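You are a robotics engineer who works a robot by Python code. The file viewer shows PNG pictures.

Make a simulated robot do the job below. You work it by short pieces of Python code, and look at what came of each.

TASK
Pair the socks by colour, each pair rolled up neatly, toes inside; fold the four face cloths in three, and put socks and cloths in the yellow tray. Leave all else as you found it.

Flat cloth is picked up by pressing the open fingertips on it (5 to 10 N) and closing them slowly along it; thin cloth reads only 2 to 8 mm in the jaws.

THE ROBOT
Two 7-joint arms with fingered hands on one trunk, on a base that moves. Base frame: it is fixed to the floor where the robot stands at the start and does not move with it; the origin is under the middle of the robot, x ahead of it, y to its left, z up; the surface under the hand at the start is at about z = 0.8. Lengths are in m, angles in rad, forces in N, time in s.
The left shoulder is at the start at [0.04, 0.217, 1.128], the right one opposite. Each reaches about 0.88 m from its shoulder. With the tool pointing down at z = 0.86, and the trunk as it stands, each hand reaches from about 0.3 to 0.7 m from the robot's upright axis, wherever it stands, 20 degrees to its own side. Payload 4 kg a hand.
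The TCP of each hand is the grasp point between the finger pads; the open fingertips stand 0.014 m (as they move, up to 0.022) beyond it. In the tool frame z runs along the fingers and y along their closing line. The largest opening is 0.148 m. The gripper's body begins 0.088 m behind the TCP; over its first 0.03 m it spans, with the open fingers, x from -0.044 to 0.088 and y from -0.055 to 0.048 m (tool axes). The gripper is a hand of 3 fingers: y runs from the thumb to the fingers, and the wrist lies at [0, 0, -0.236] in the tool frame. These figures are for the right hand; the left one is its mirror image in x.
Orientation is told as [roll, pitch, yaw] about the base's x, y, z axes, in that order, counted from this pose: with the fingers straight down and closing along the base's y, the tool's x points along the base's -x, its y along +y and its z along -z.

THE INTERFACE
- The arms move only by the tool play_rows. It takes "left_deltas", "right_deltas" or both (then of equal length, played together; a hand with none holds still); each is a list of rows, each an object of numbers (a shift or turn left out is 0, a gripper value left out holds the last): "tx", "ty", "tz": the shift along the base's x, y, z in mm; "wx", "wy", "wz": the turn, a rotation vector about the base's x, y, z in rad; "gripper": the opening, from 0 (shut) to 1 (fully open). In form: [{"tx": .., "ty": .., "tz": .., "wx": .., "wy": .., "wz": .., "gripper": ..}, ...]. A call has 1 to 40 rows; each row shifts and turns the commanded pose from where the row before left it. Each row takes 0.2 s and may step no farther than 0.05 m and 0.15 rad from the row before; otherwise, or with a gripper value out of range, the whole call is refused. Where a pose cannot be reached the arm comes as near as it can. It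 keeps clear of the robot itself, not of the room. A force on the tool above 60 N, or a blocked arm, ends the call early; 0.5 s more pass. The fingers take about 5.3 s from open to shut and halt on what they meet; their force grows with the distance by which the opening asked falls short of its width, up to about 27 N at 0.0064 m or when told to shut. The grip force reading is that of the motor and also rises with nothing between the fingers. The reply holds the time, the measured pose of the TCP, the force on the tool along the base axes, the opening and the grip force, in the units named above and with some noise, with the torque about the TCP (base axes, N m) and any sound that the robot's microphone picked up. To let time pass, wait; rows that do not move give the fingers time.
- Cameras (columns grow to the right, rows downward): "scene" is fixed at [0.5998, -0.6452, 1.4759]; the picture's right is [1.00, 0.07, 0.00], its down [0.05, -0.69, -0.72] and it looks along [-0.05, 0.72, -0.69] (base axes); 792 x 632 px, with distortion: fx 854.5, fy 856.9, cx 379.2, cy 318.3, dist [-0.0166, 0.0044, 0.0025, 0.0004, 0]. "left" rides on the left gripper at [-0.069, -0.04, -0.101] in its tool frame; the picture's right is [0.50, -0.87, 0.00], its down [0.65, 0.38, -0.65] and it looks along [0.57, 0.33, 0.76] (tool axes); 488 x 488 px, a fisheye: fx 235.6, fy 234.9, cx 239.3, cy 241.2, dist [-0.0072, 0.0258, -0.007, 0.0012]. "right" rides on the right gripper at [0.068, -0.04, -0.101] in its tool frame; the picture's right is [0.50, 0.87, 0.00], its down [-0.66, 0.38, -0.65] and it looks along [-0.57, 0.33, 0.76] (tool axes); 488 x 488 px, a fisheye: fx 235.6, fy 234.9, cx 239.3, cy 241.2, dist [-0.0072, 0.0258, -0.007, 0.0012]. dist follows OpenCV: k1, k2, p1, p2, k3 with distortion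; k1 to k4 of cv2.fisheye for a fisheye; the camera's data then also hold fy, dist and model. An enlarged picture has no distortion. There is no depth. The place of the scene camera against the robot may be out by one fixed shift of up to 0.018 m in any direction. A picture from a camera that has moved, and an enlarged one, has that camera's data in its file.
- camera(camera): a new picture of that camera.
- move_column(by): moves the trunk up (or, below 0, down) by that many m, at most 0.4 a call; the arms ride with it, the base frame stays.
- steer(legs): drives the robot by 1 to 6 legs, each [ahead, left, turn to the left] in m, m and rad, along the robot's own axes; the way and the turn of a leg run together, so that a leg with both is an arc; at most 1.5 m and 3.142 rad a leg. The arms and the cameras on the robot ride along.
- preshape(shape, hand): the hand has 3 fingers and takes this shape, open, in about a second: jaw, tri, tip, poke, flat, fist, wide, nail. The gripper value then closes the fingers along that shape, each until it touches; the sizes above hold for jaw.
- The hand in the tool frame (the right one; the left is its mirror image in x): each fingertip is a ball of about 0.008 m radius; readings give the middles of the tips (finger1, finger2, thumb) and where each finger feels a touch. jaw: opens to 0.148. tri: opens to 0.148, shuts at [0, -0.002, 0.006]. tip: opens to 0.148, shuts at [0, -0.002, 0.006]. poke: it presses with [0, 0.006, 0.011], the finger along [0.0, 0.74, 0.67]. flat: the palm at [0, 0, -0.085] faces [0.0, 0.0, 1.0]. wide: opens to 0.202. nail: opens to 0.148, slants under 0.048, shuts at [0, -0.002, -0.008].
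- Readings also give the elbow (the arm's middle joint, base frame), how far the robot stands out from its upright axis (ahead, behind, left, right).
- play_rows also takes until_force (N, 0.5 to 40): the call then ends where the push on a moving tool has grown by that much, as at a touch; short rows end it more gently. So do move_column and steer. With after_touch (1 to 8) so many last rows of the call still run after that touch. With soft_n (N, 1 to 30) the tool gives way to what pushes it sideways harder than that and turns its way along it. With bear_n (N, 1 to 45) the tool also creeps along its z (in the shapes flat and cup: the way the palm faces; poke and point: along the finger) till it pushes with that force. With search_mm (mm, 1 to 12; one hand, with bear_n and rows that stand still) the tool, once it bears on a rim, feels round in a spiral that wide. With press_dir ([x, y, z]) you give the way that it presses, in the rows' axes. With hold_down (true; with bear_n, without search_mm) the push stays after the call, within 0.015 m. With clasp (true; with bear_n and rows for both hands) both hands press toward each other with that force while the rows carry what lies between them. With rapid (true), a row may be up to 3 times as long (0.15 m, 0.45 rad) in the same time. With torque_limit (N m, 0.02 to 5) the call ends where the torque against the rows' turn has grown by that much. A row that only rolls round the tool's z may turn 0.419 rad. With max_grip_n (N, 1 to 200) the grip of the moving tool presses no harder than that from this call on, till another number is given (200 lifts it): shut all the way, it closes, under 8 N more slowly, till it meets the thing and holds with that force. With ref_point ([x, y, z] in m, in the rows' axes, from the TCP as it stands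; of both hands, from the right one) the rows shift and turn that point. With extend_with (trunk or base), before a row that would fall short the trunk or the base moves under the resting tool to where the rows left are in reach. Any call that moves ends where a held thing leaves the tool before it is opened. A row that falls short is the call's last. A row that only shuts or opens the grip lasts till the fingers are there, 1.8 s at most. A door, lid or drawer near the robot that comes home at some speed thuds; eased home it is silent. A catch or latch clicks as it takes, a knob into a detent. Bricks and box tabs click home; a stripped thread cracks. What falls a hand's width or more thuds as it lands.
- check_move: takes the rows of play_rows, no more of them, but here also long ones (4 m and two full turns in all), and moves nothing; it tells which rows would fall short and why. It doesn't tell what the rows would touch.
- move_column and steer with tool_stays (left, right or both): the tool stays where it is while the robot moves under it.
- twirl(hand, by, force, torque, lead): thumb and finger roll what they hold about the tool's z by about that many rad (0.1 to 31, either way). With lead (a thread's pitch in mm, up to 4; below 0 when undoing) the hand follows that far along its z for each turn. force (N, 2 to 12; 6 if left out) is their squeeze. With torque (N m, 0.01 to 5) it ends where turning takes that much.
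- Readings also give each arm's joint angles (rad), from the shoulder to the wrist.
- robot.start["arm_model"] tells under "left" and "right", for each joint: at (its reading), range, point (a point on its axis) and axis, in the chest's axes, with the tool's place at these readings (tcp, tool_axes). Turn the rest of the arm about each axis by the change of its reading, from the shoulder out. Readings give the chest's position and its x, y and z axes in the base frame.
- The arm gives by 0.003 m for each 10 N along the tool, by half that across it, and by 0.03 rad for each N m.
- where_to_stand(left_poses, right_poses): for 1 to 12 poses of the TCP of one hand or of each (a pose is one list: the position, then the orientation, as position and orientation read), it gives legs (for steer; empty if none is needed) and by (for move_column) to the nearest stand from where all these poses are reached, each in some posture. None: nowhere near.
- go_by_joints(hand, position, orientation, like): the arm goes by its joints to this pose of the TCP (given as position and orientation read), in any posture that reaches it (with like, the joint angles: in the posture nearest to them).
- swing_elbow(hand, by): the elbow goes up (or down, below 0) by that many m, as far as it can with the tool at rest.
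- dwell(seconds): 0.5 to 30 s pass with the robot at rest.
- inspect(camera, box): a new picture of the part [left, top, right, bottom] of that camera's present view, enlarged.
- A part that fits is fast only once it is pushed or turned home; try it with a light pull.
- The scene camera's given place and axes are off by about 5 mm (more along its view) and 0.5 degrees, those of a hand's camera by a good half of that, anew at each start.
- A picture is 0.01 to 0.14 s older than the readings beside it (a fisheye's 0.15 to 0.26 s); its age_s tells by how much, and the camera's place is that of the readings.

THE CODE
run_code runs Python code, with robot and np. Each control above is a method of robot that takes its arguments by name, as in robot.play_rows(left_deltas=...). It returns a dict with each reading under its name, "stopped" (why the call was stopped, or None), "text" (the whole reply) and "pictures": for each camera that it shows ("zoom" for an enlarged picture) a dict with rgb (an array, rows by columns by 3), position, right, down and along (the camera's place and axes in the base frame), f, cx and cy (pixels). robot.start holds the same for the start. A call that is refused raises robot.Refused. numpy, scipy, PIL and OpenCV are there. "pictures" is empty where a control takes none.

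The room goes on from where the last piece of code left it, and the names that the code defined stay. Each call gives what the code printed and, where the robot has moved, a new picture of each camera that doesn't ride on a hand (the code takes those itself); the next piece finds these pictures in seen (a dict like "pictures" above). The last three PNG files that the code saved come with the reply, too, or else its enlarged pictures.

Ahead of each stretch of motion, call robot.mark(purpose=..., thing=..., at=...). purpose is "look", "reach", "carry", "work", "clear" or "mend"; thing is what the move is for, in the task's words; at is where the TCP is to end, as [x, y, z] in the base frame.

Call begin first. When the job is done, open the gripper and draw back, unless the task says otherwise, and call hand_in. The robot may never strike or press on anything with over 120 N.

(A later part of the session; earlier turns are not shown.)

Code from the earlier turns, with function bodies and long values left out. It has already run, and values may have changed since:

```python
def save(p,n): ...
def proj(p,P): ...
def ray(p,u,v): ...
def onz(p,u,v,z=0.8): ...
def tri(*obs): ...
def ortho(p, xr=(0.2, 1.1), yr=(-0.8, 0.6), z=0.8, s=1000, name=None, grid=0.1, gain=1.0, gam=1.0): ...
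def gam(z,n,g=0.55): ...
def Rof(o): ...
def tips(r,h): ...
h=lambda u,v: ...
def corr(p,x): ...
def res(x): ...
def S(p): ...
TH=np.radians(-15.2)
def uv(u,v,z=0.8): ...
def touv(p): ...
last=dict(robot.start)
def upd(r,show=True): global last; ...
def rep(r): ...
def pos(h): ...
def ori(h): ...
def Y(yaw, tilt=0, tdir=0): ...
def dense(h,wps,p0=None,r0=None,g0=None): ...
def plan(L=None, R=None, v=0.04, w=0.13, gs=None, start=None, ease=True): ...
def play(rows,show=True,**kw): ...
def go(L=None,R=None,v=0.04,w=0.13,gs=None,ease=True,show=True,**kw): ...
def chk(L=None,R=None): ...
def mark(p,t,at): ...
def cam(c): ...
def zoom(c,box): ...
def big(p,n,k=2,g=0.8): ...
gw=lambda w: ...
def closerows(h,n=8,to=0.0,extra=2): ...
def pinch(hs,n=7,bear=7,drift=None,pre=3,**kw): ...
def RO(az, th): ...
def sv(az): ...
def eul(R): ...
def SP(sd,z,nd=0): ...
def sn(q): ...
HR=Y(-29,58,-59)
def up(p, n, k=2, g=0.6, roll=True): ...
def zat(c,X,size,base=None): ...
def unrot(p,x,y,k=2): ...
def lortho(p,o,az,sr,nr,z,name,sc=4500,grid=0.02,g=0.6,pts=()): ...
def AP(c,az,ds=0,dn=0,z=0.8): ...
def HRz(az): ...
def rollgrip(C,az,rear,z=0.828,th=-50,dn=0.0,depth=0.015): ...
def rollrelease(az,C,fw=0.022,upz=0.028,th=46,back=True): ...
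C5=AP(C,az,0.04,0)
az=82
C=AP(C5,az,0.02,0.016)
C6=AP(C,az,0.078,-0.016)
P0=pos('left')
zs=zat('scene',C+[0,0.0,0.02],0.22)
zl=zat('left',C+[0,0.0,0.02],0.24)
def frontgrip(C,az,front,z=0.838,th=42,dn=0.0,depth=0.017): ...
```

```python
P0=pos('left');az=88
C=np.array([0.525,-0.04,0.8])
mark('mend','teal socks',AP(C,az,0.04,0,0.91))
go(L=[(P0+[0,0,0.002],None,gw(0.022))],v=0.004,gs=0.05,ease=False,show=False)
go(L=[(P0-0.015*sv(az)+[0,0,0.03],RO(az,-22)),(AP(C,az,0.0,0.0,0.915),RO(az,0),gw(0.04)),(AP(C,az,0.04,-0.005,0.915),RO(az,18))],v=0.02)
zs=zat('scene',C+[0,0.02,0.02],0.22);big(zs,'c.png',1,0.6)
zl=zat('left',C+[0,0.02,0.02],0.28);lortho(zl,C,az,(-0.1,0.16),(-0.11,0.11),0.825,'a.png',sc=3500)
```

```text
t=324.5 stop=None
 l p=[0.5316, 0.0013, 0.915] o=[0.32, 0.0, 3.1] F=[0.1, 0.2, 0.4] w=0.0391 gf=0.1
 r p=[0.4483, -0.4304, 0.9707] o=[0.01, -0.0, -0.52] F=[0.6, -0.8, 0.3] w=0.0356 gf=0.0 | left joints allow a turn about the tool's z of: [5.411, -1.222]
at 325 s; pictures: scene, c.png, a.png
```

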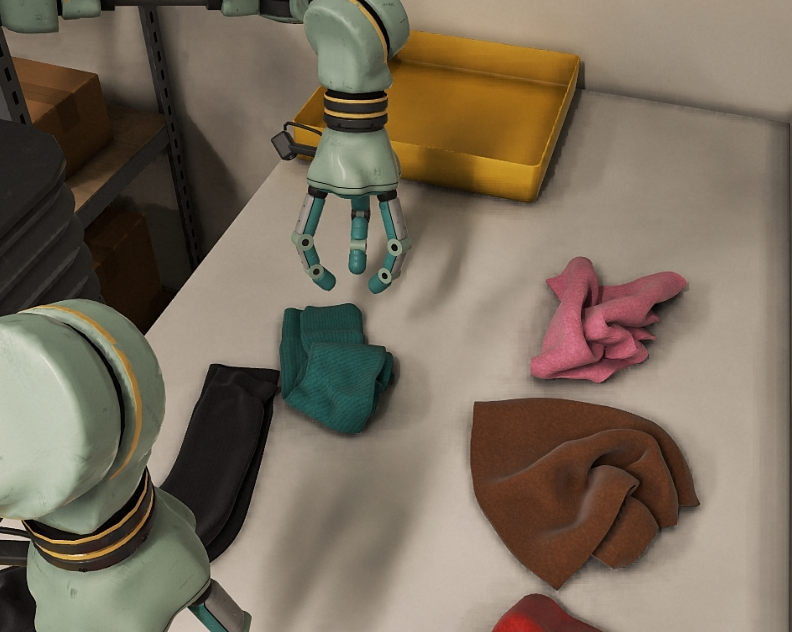

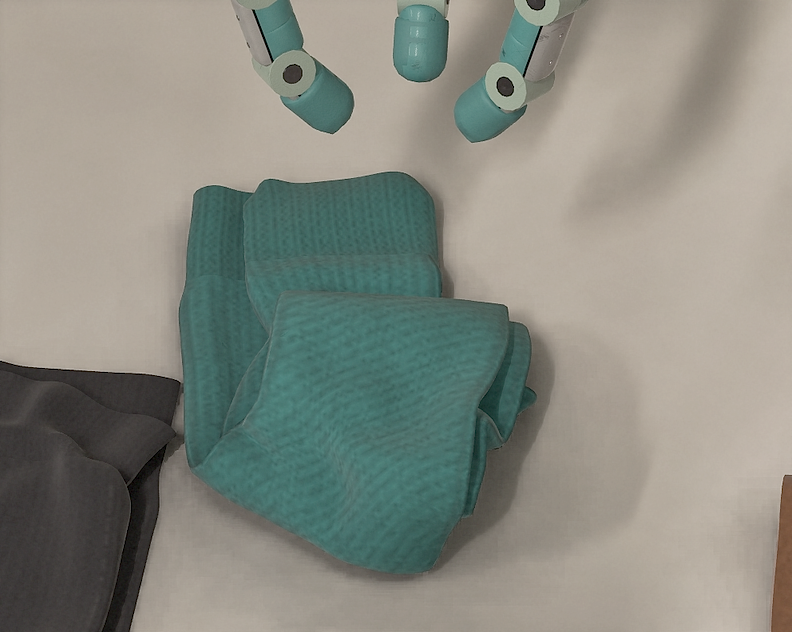

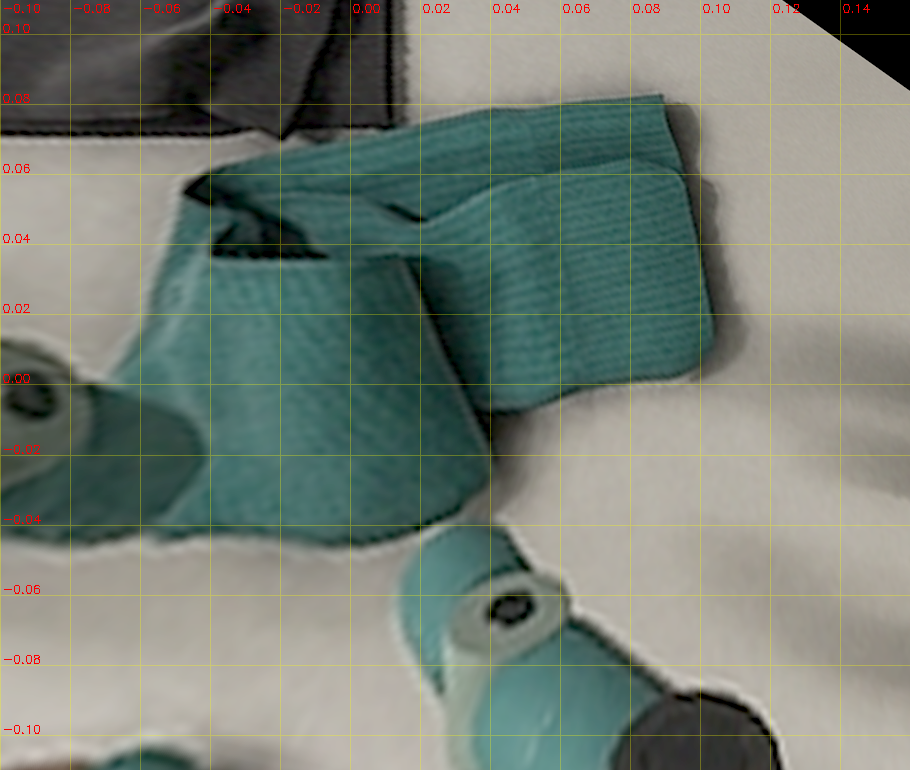

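```python
def base(): return np.array(last['robot x, y, heading'],float)
def drive(u,v,hd=None,**kw):
    b=base();t=uv(u,v,0);d=t[:2]-b[:2];c,s_=np.cos(b[2]),np.sin(b[2])
    turn=0 if hd is None else TH+np.radians(hd)-b[2]
    # leg is an arc: chord direction is heading+turn/2
    a=b[2]+turn/2;k=1 if abs(turn)<1e-3 else (turn/2)/np.sin(turn/2)
    leg=[float(k*(d[0]*np.cos(a)+d[1]*np.sin(a))),float(k*(-d[0]*np.sin(a)+d[1]*np.cos(a))),float(turn)]
    r=upd(robot.steer(legs=[leg],**kw));print('base',touv([*base()[:2],0]),np.degrees(base()[2]-TH),last['stands out']);return r
mark('reach','black socks',[0.24,-0.337,0.816])
drive(-0.002,-0.37,0)
zl=zat('left',[0.28,-0.31,0.81],0.2);big(zl,'a.png',g=0.45)
big(cam('left'),'b.png',g=0.6)
```

```text
t=327.4 stop=None
 l p=[0.4359, -0.356, 0.9153] o=[0.31, 0.0, 3.11] F=[0.9, 0.0, 0.7] w=0.0391 gf=0.2
 r p=[0.3531, -0.7867, 0.9703] o=[0.01, -0.0, -0.52] F=[0.6, -0.7, 0.5] w=0.0356 gf=0.1 | 
base [ 0.005  -0.3721  0.    ] 0.24580154708551233 [0.61, 0.28, 0.5, 0.53]
at 327 s; pictures: scene, a.png, b.png
```

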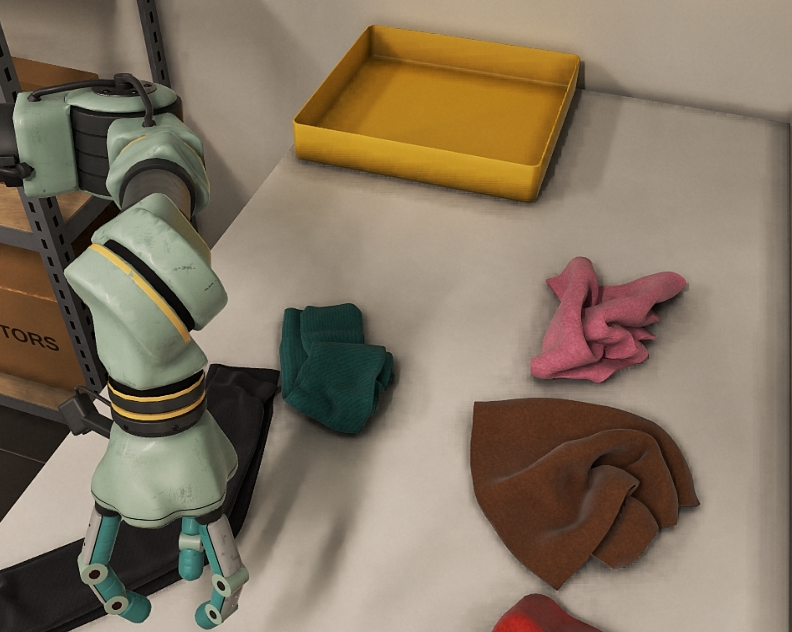

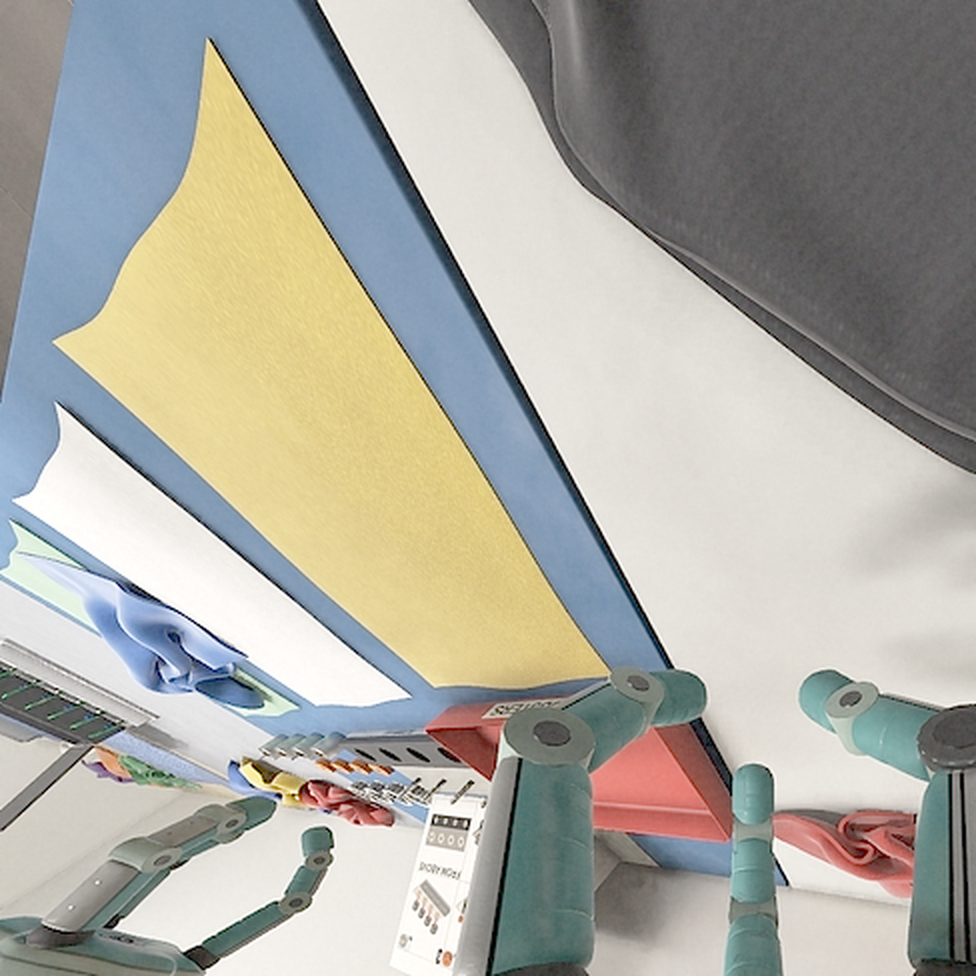

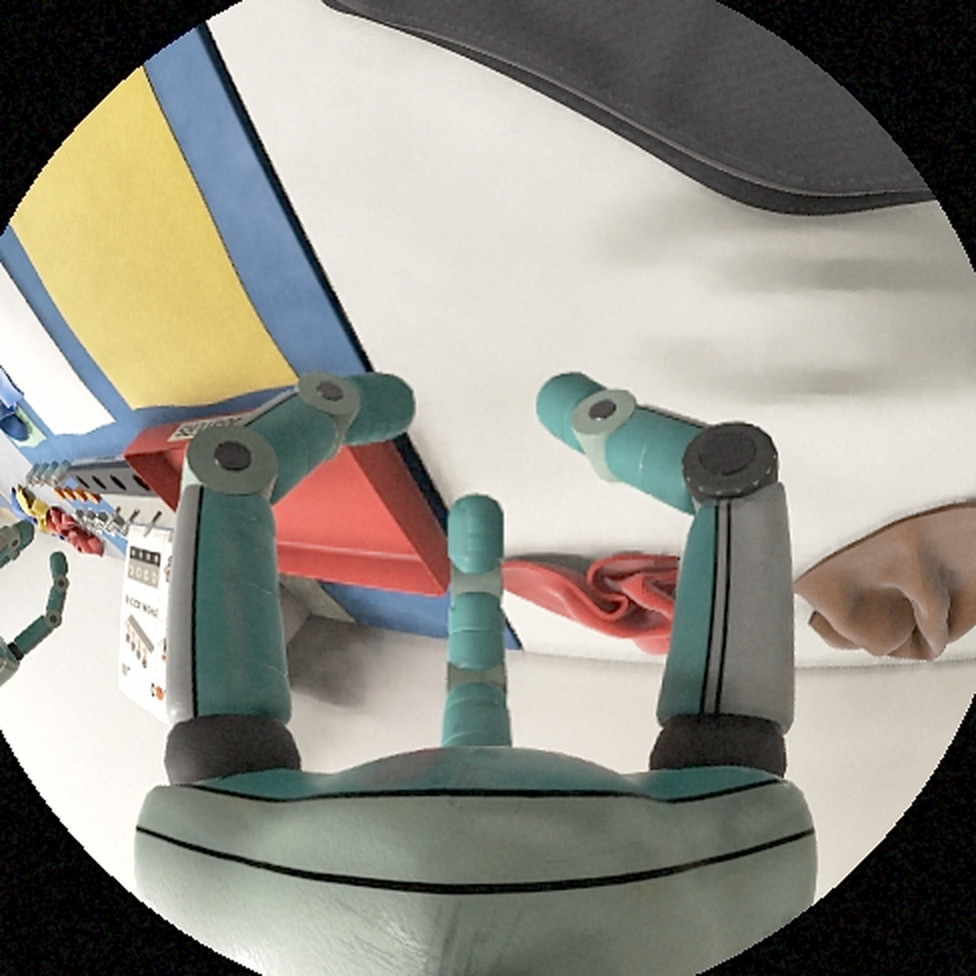

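```python
t0=np.array([0.218,-0.352,0.8]);s=sv(31);n_=sv(121)
Lw=[([0.33,-0.33,0.92],RO(55,5)),(SP(0.03,0.875),RO(31,0),gw(0.034))]
Rw=[([0.37,-0.62,0.94],Y(-29,28,-59),0.1),(SP(0.095,0.885,-0.15),HR,0.0)]
chk(L=Lw,R=Rw)
mark('reach','black socks',SP(0.03,0.82))
go(L=Lw,R=Rw,v=0.035)
zl=zat('left',SP(0.07,0.81),0.2);lortho(zl,t0,31,(-0.03,0.19),(-0.08,0.08),0.808,'a.png',g=0.4)
zr=zat('right',SP(0.05,0.81),0.16);up(zr,'b.png',g=0.4)
```

```text
every row is in reach
left fingertips at the last pose, as now bent (base frame): [[0.219, -0.323, 0.869], [0.244, -0.364, 0.869], [0.268, -0.322, 0.869]]
right fingertips at the last pose, as now bent (base frame): [[0.367, -0.415, 0.904], [0.397, -0.421, 0.871], [0.358, -0.445, 0.871]]
t=331.2 stop=None
 l p=[0.2441, -0.3365, 0.8749] o=[0.0, 0.0, 2.12] F=[0.8, 0.0, -0.2] w=0.0344 gf=0.0
 r p=[0.3772, -0.4314, 0.885] o=[0.67, 0.82, -0.2] F=[-1.3, -2.2, -3.5] w=0.0000 gf=3.1 | left joints allow a turn about the tool's z of: [5.411, -1.571] ; right joints allow a turn about the tool's z of: [1.222, -4.887]
at 331 s; pictures: scene, a.png, b.png
```

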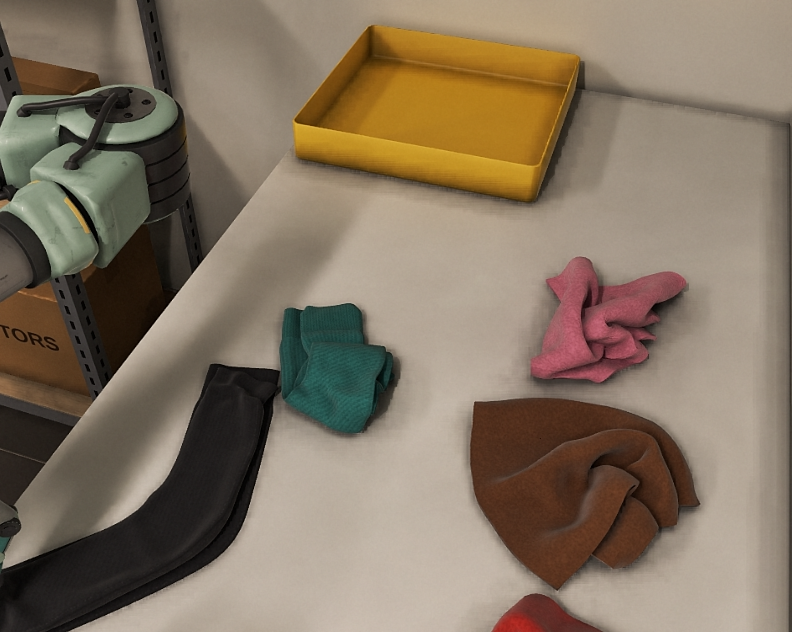

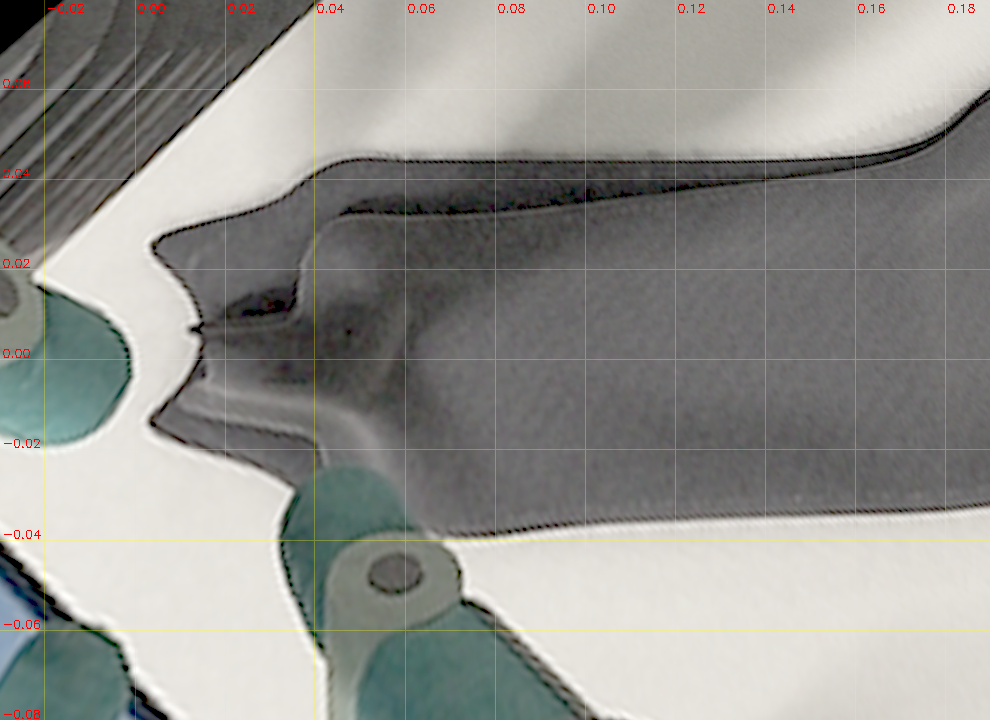

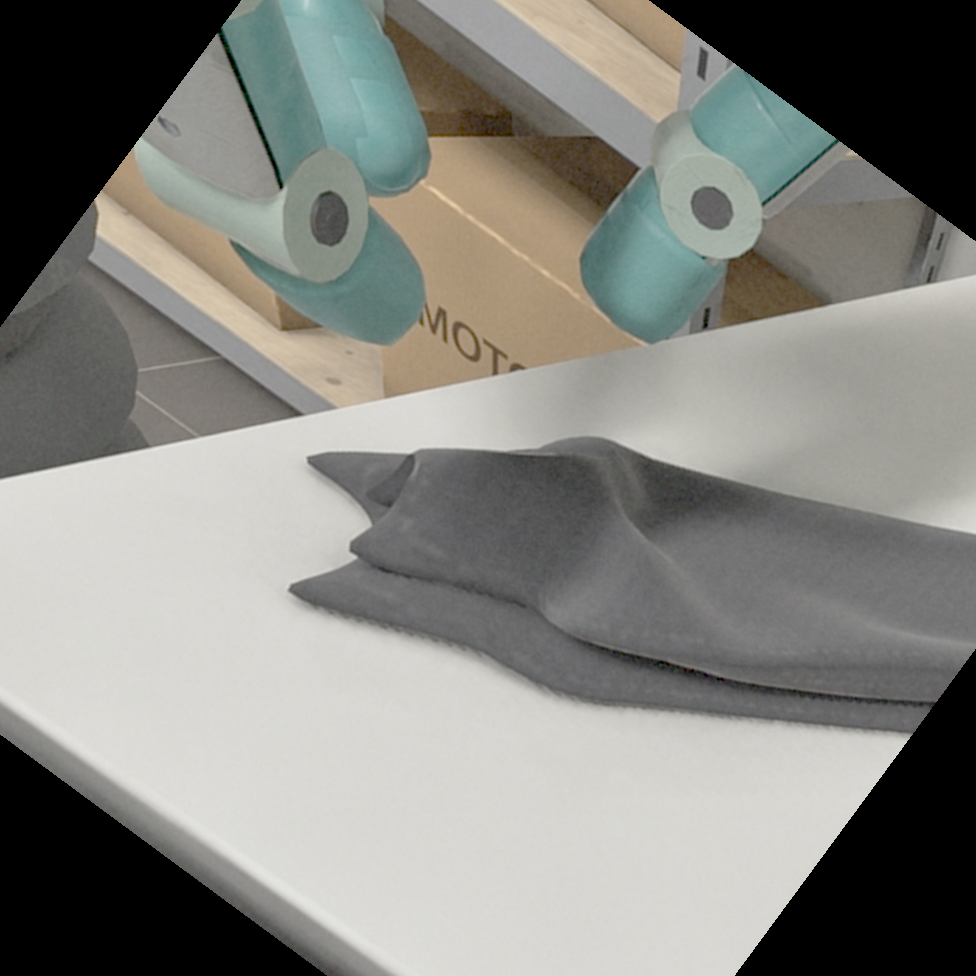

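```python
mark('reach','black socks',SP(0.034,0.817,0.005))
go(L=[(SP(0.034,0.85,0.005),RO(31,-3),gw(0.031)),(SP(0.034,0.825,0.005),)],v=0.012,show=False)
play({'left_deltas':[dict(tz=-3)]*5},until_force=4,show=False)
pinch(['left'],drift={'left':(0.004*s[0],0.004*s[1])})
up(zat('right',SP(0.05,0.81),0.14),'a.png',g=0.4)
mark('work','black socks',SP(0.12,0.83))
go(L=[(SP(0.045,0.84,0.005),RO(31,12)),(SP(0.072,0.853,0.005),RO(31,38))],v=0.013,w=0.11)
up(zat('right',SP(0.07,0.82),0.14),'b.png',g=0.4)
```

```text
t=338.8 stop=None
 l p=[0.2477, -0.3285, 0.814] o=[-0.05, 0.0, 2.1] F=[-0.7, -1.6, 6.0] w=0.0161 gf=27.5
 r p=[0.377, -0.4317, 0.8851] o=[0.67, 0.82, -0.2] F=[-1.3, -2.9, -3.5] w=0.0000 gf=3.0 | left joints allow a turn about the tool's z of: [5.76, -1.396]
t=341.0 stop=None
 l p=[0.2778, -0.3096, 0.8504] o=[0.66, -0.0, 2.11] F=[0.8, -1.8, -1.0] w=0.0158 gf=26.4
 r p=[0.3773, -0.431, 0.8851] o=[0.67, 0.82, -0.2] F=[-1.3, -2.9, -3.5] w=0.0000 gf=3.2 | left joints allow a turn about the tool's z of: [4.189, -1.745]
at 341 s; pictures: scene, a.png, b.png
```

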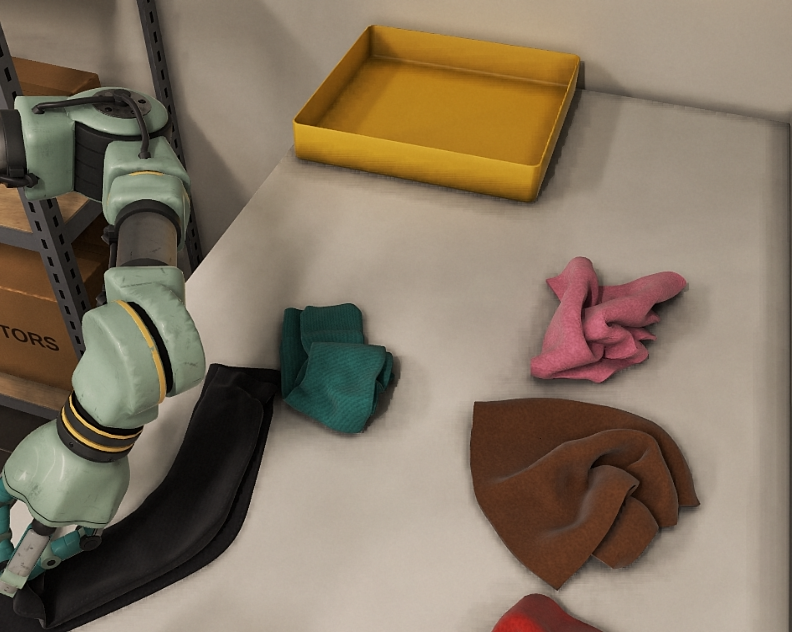

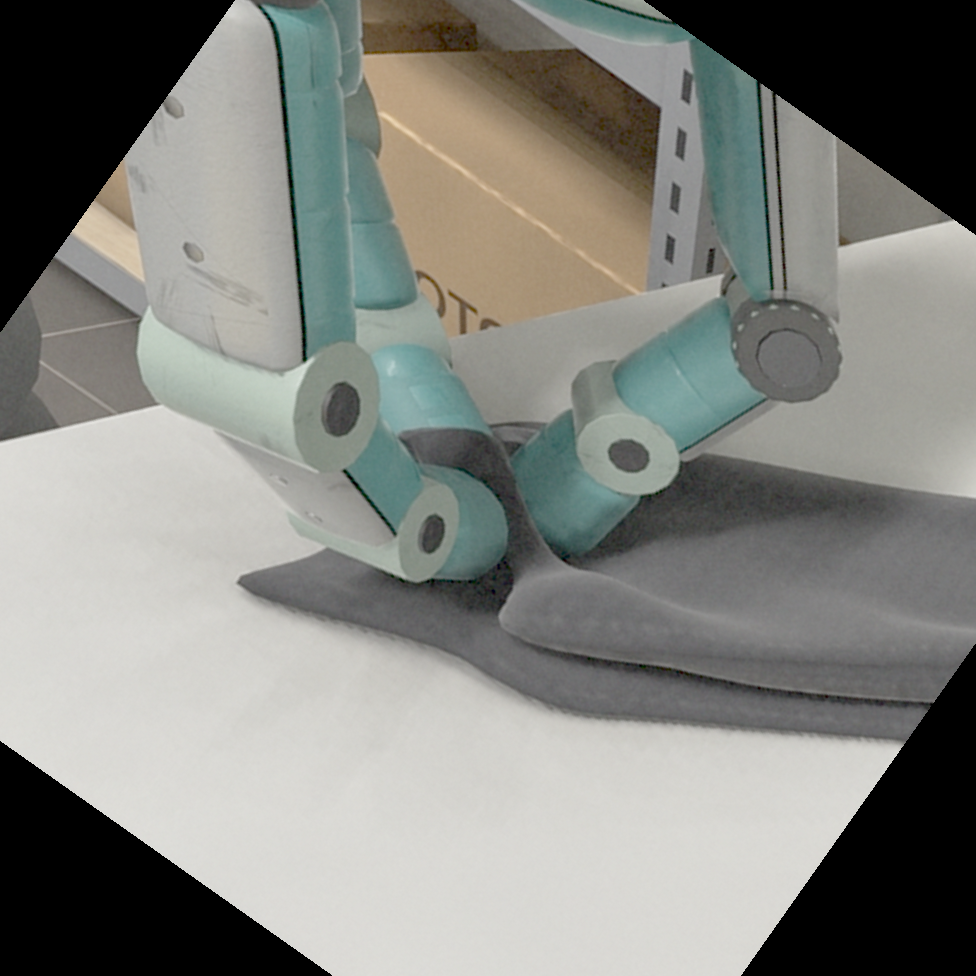

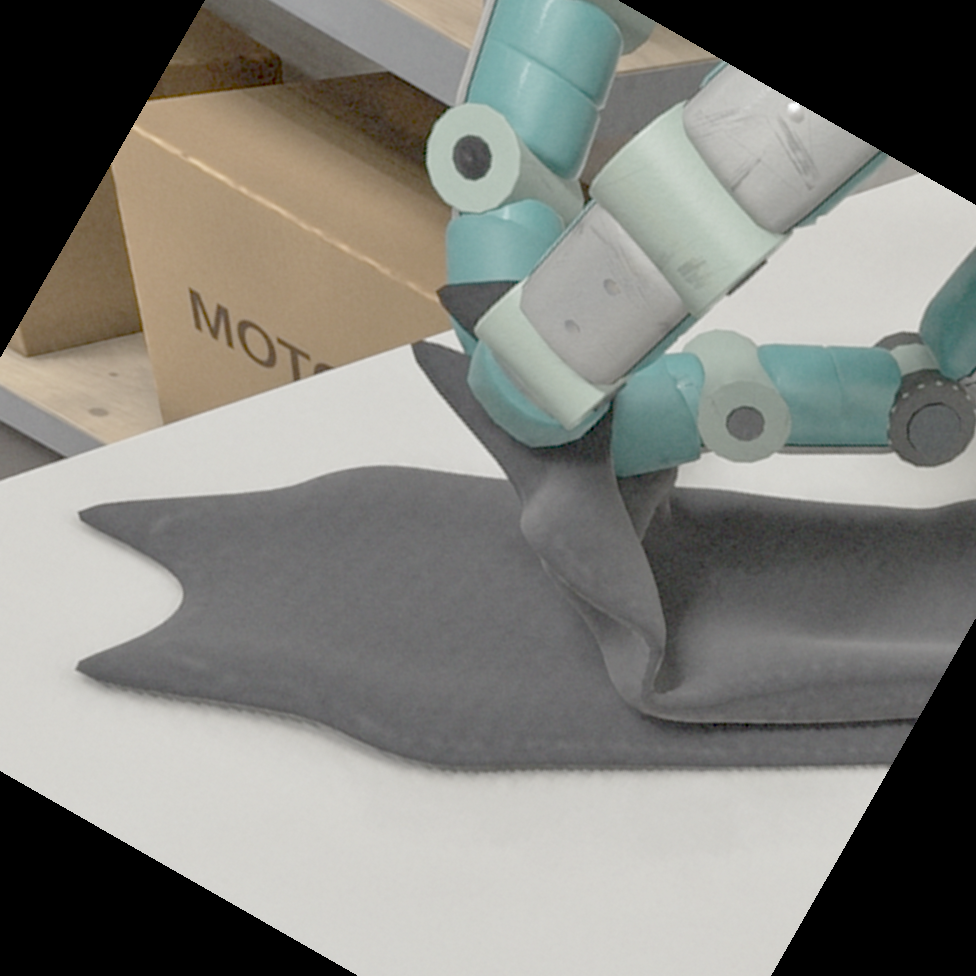

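```python
mark('work','black socks',SP(0.108,0.828,0.005))
go(L=[(SP(0.094,0.838,0.005),RO(31,52)),(SP(0.110,0.828,0.005),RO(31,56))],v=0.009,show=False)
mark('reach','black socks',SP(0.031,0.816,0.005))
go(L=[(SP(0.114,0.836,0.005),None,gw(0.026))],v=0.004,gs=0.05,ease=False,show=False)
go(L=[(SP(0.145,0.85,0.005),RO(31,50)),(SP(0.11,0.885,0.005),RO(31,22),gw(0.03)),(SP(0.04,0.872,0.005),RO(31,3))],v=0.018)
up(zat('right',SP(0.07,0.82),0.14),'b.png',g=0.4)
zl=zat('left',SP(0.07,0.81),0.2);lortho(zl,t0,31,(-0.03,0.19),(-0.08,0.08),0.804,'a.png',g=0.4)
```

```text
t=347.6 stop=None
 l p=[0.2495, -0.3273, 0.872] o=[0.05, 0.0, 2.11] F=[0.8, -0.5, -0.2] w=0.0288 gf=0.0
 r p=[0.3772, -0.4314, 0.8851] o=[0.67, 0.82, -0.2] F=[-1.0, -2.5, -3.6] w=0.0000 gf=2.9 | left joints allow a turn about the tool's z of: [5.236, -1.571]
at 348 s; pictures: scene, b.png, a.png
```

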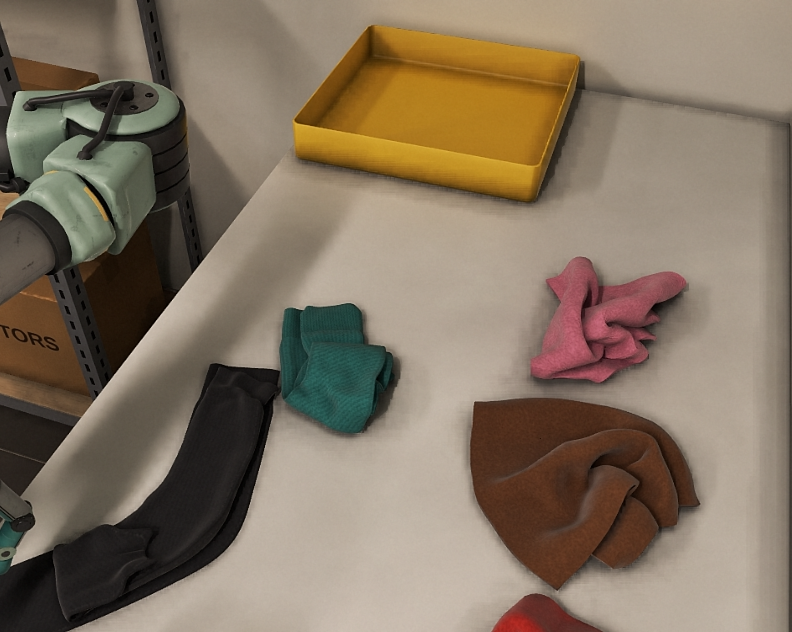

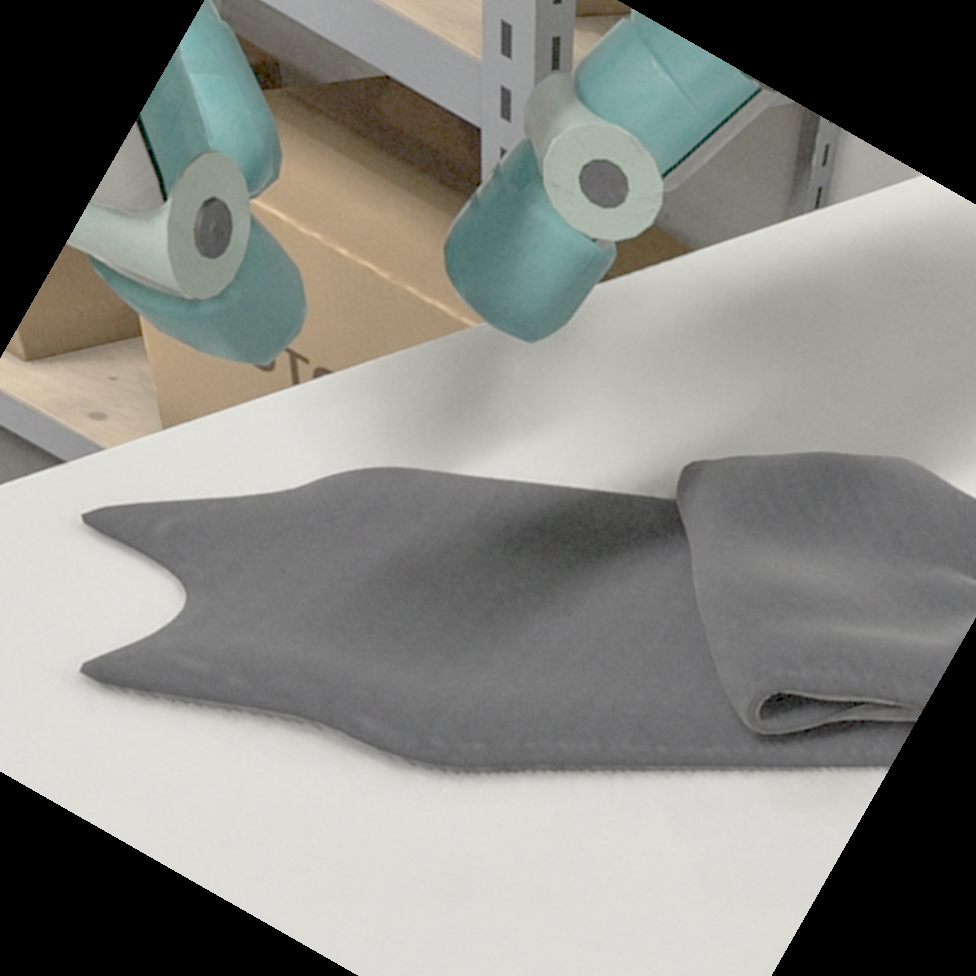

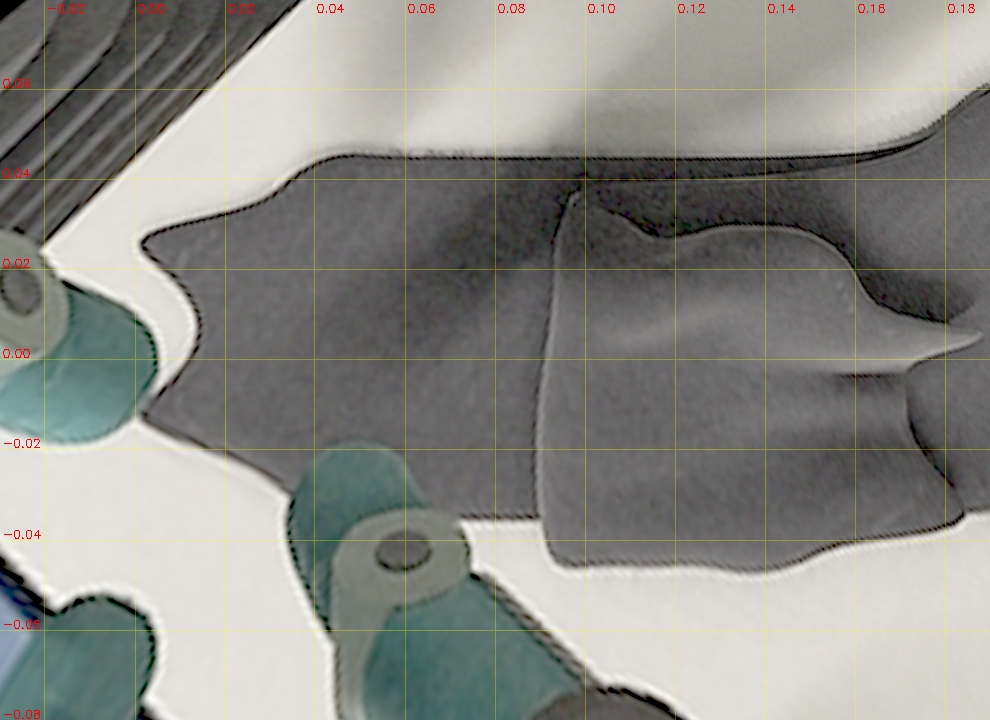

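```python
mark('reach','black socks',SP(0.029,0.816,0.006))
go(L=[(SP(0.029,0.848,0.006),RO(31,0),gw(0.028)),(SP(0.029,0.823,0.006),)],v=0.013,show=False)
play({'left_deltas':[dict(tz=-3)]*5},until_force=4,show=False)
pinch(['left'],drift={'left':(0.004*s[0],0.004*s[1])})
up(zat('right',SP(0.05,0.81),0.14),'a.png',g=0.4)
mark('work','black socks',SP(0.114,0.83))
go(L=[(SP(0.042,0.84,0.005),RO(31,12)),(SP(0.07,0.851,0.004),RO(31,38)),(SP(0.098,0.844,0.003),RO(31,54)),(SP(0.116,0.831,0.003),RO(31,57))],v=0.013,w=0.11)
zr=zat('right',SP(0.10,0.82),0.14);up(zr,'b.png',g=0.4);zs=zat('scene',SP(0.10,0.82),0.12);big(zs,'c.png',1,0.4)
```

```text
t=353.8 stop=None
 l p=[0.2432, -0.3306, 0.8112] o=[0.0, -0.0, 2.11] F=[-2.9, -0.1, 6.4] w=0.0151 gf=26.8
 r p=[0.3768, -0.4315, 0.8852] o=[0.67, 0.82, -0.2] F=[-1.9, -1.9, -3.6] w=0.0000 gf=3.4 | left joints allow a turn about the tool's z of: [5.76, -1.396]
t=355.3 stop=stopped in row 4 (left hand): the held thing left the tool; the commanded pose is now the measured one
 l p=[0.2527, -0.3251, 0.8379] o=[0.23, 0.0, 2.12] F=[0.1, -0.9, -0.6] w=0.0018 gf=0.0
 r p=[0.3775, -0.4313, 0.885] o=[0.67, 0.82, -0.2] F=[-1.4, -1.6, -3.8] w=0.0000 gf=2.6 | left joints allow a turn about the tool's z of: [5.061, -1.745] ; stopped in row 4 (left hand): the held thing left the tool; the commanded pose is now the measured one
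at 355 s; pictures: scene, a.png, b.png, c.png
```

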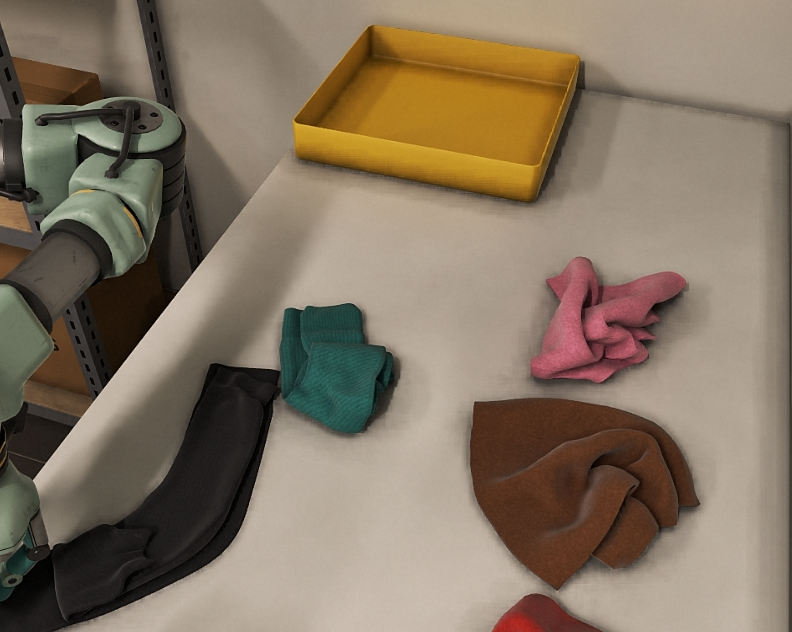

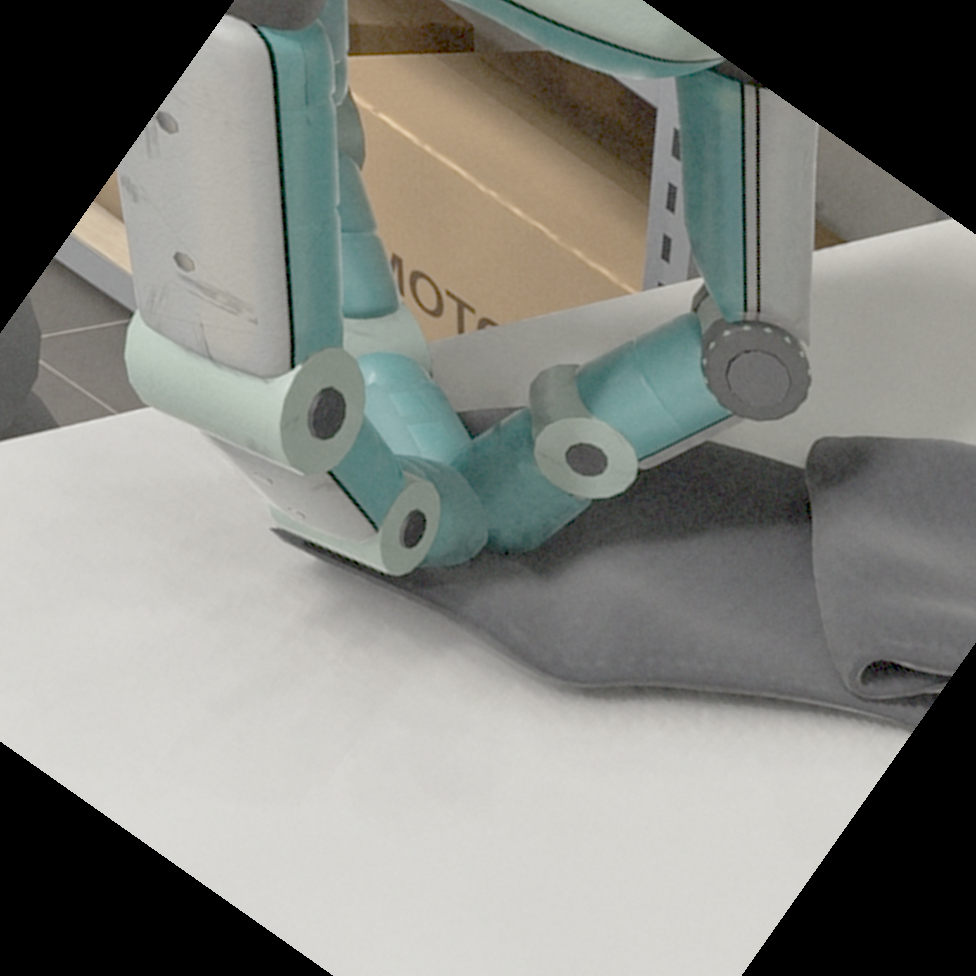

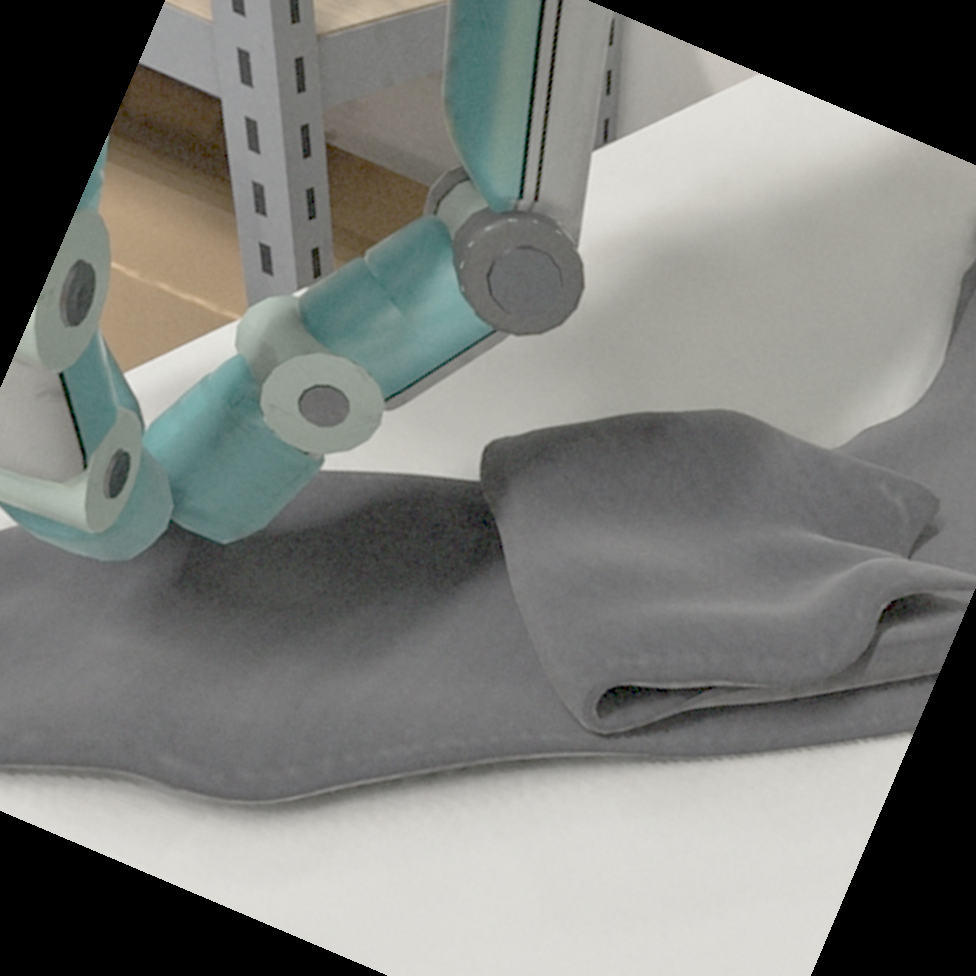

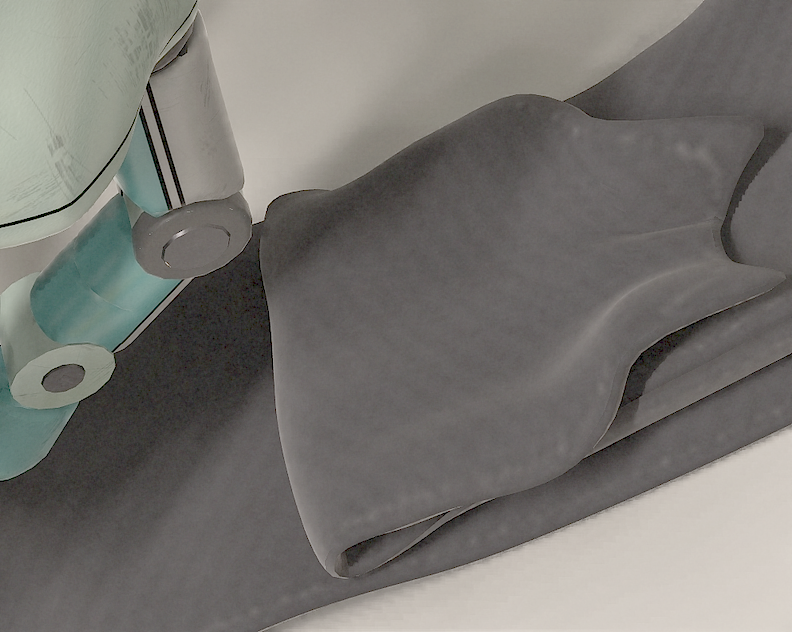

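```python
import inspect as _i
p=cam('scene'); big(p,'a.png',k=2)
pl=cam('left'); up(pl,'b.png')
pr=cam('right'); up(pr,'c.png')
print(pos('left'),pos('right'))
```

```text
[ 0.2527 -0.3251  0.8379] [ 0.3775 -0.4313  0.885 ]
at 355 s; pictures: a.png, b.png, c.png
```

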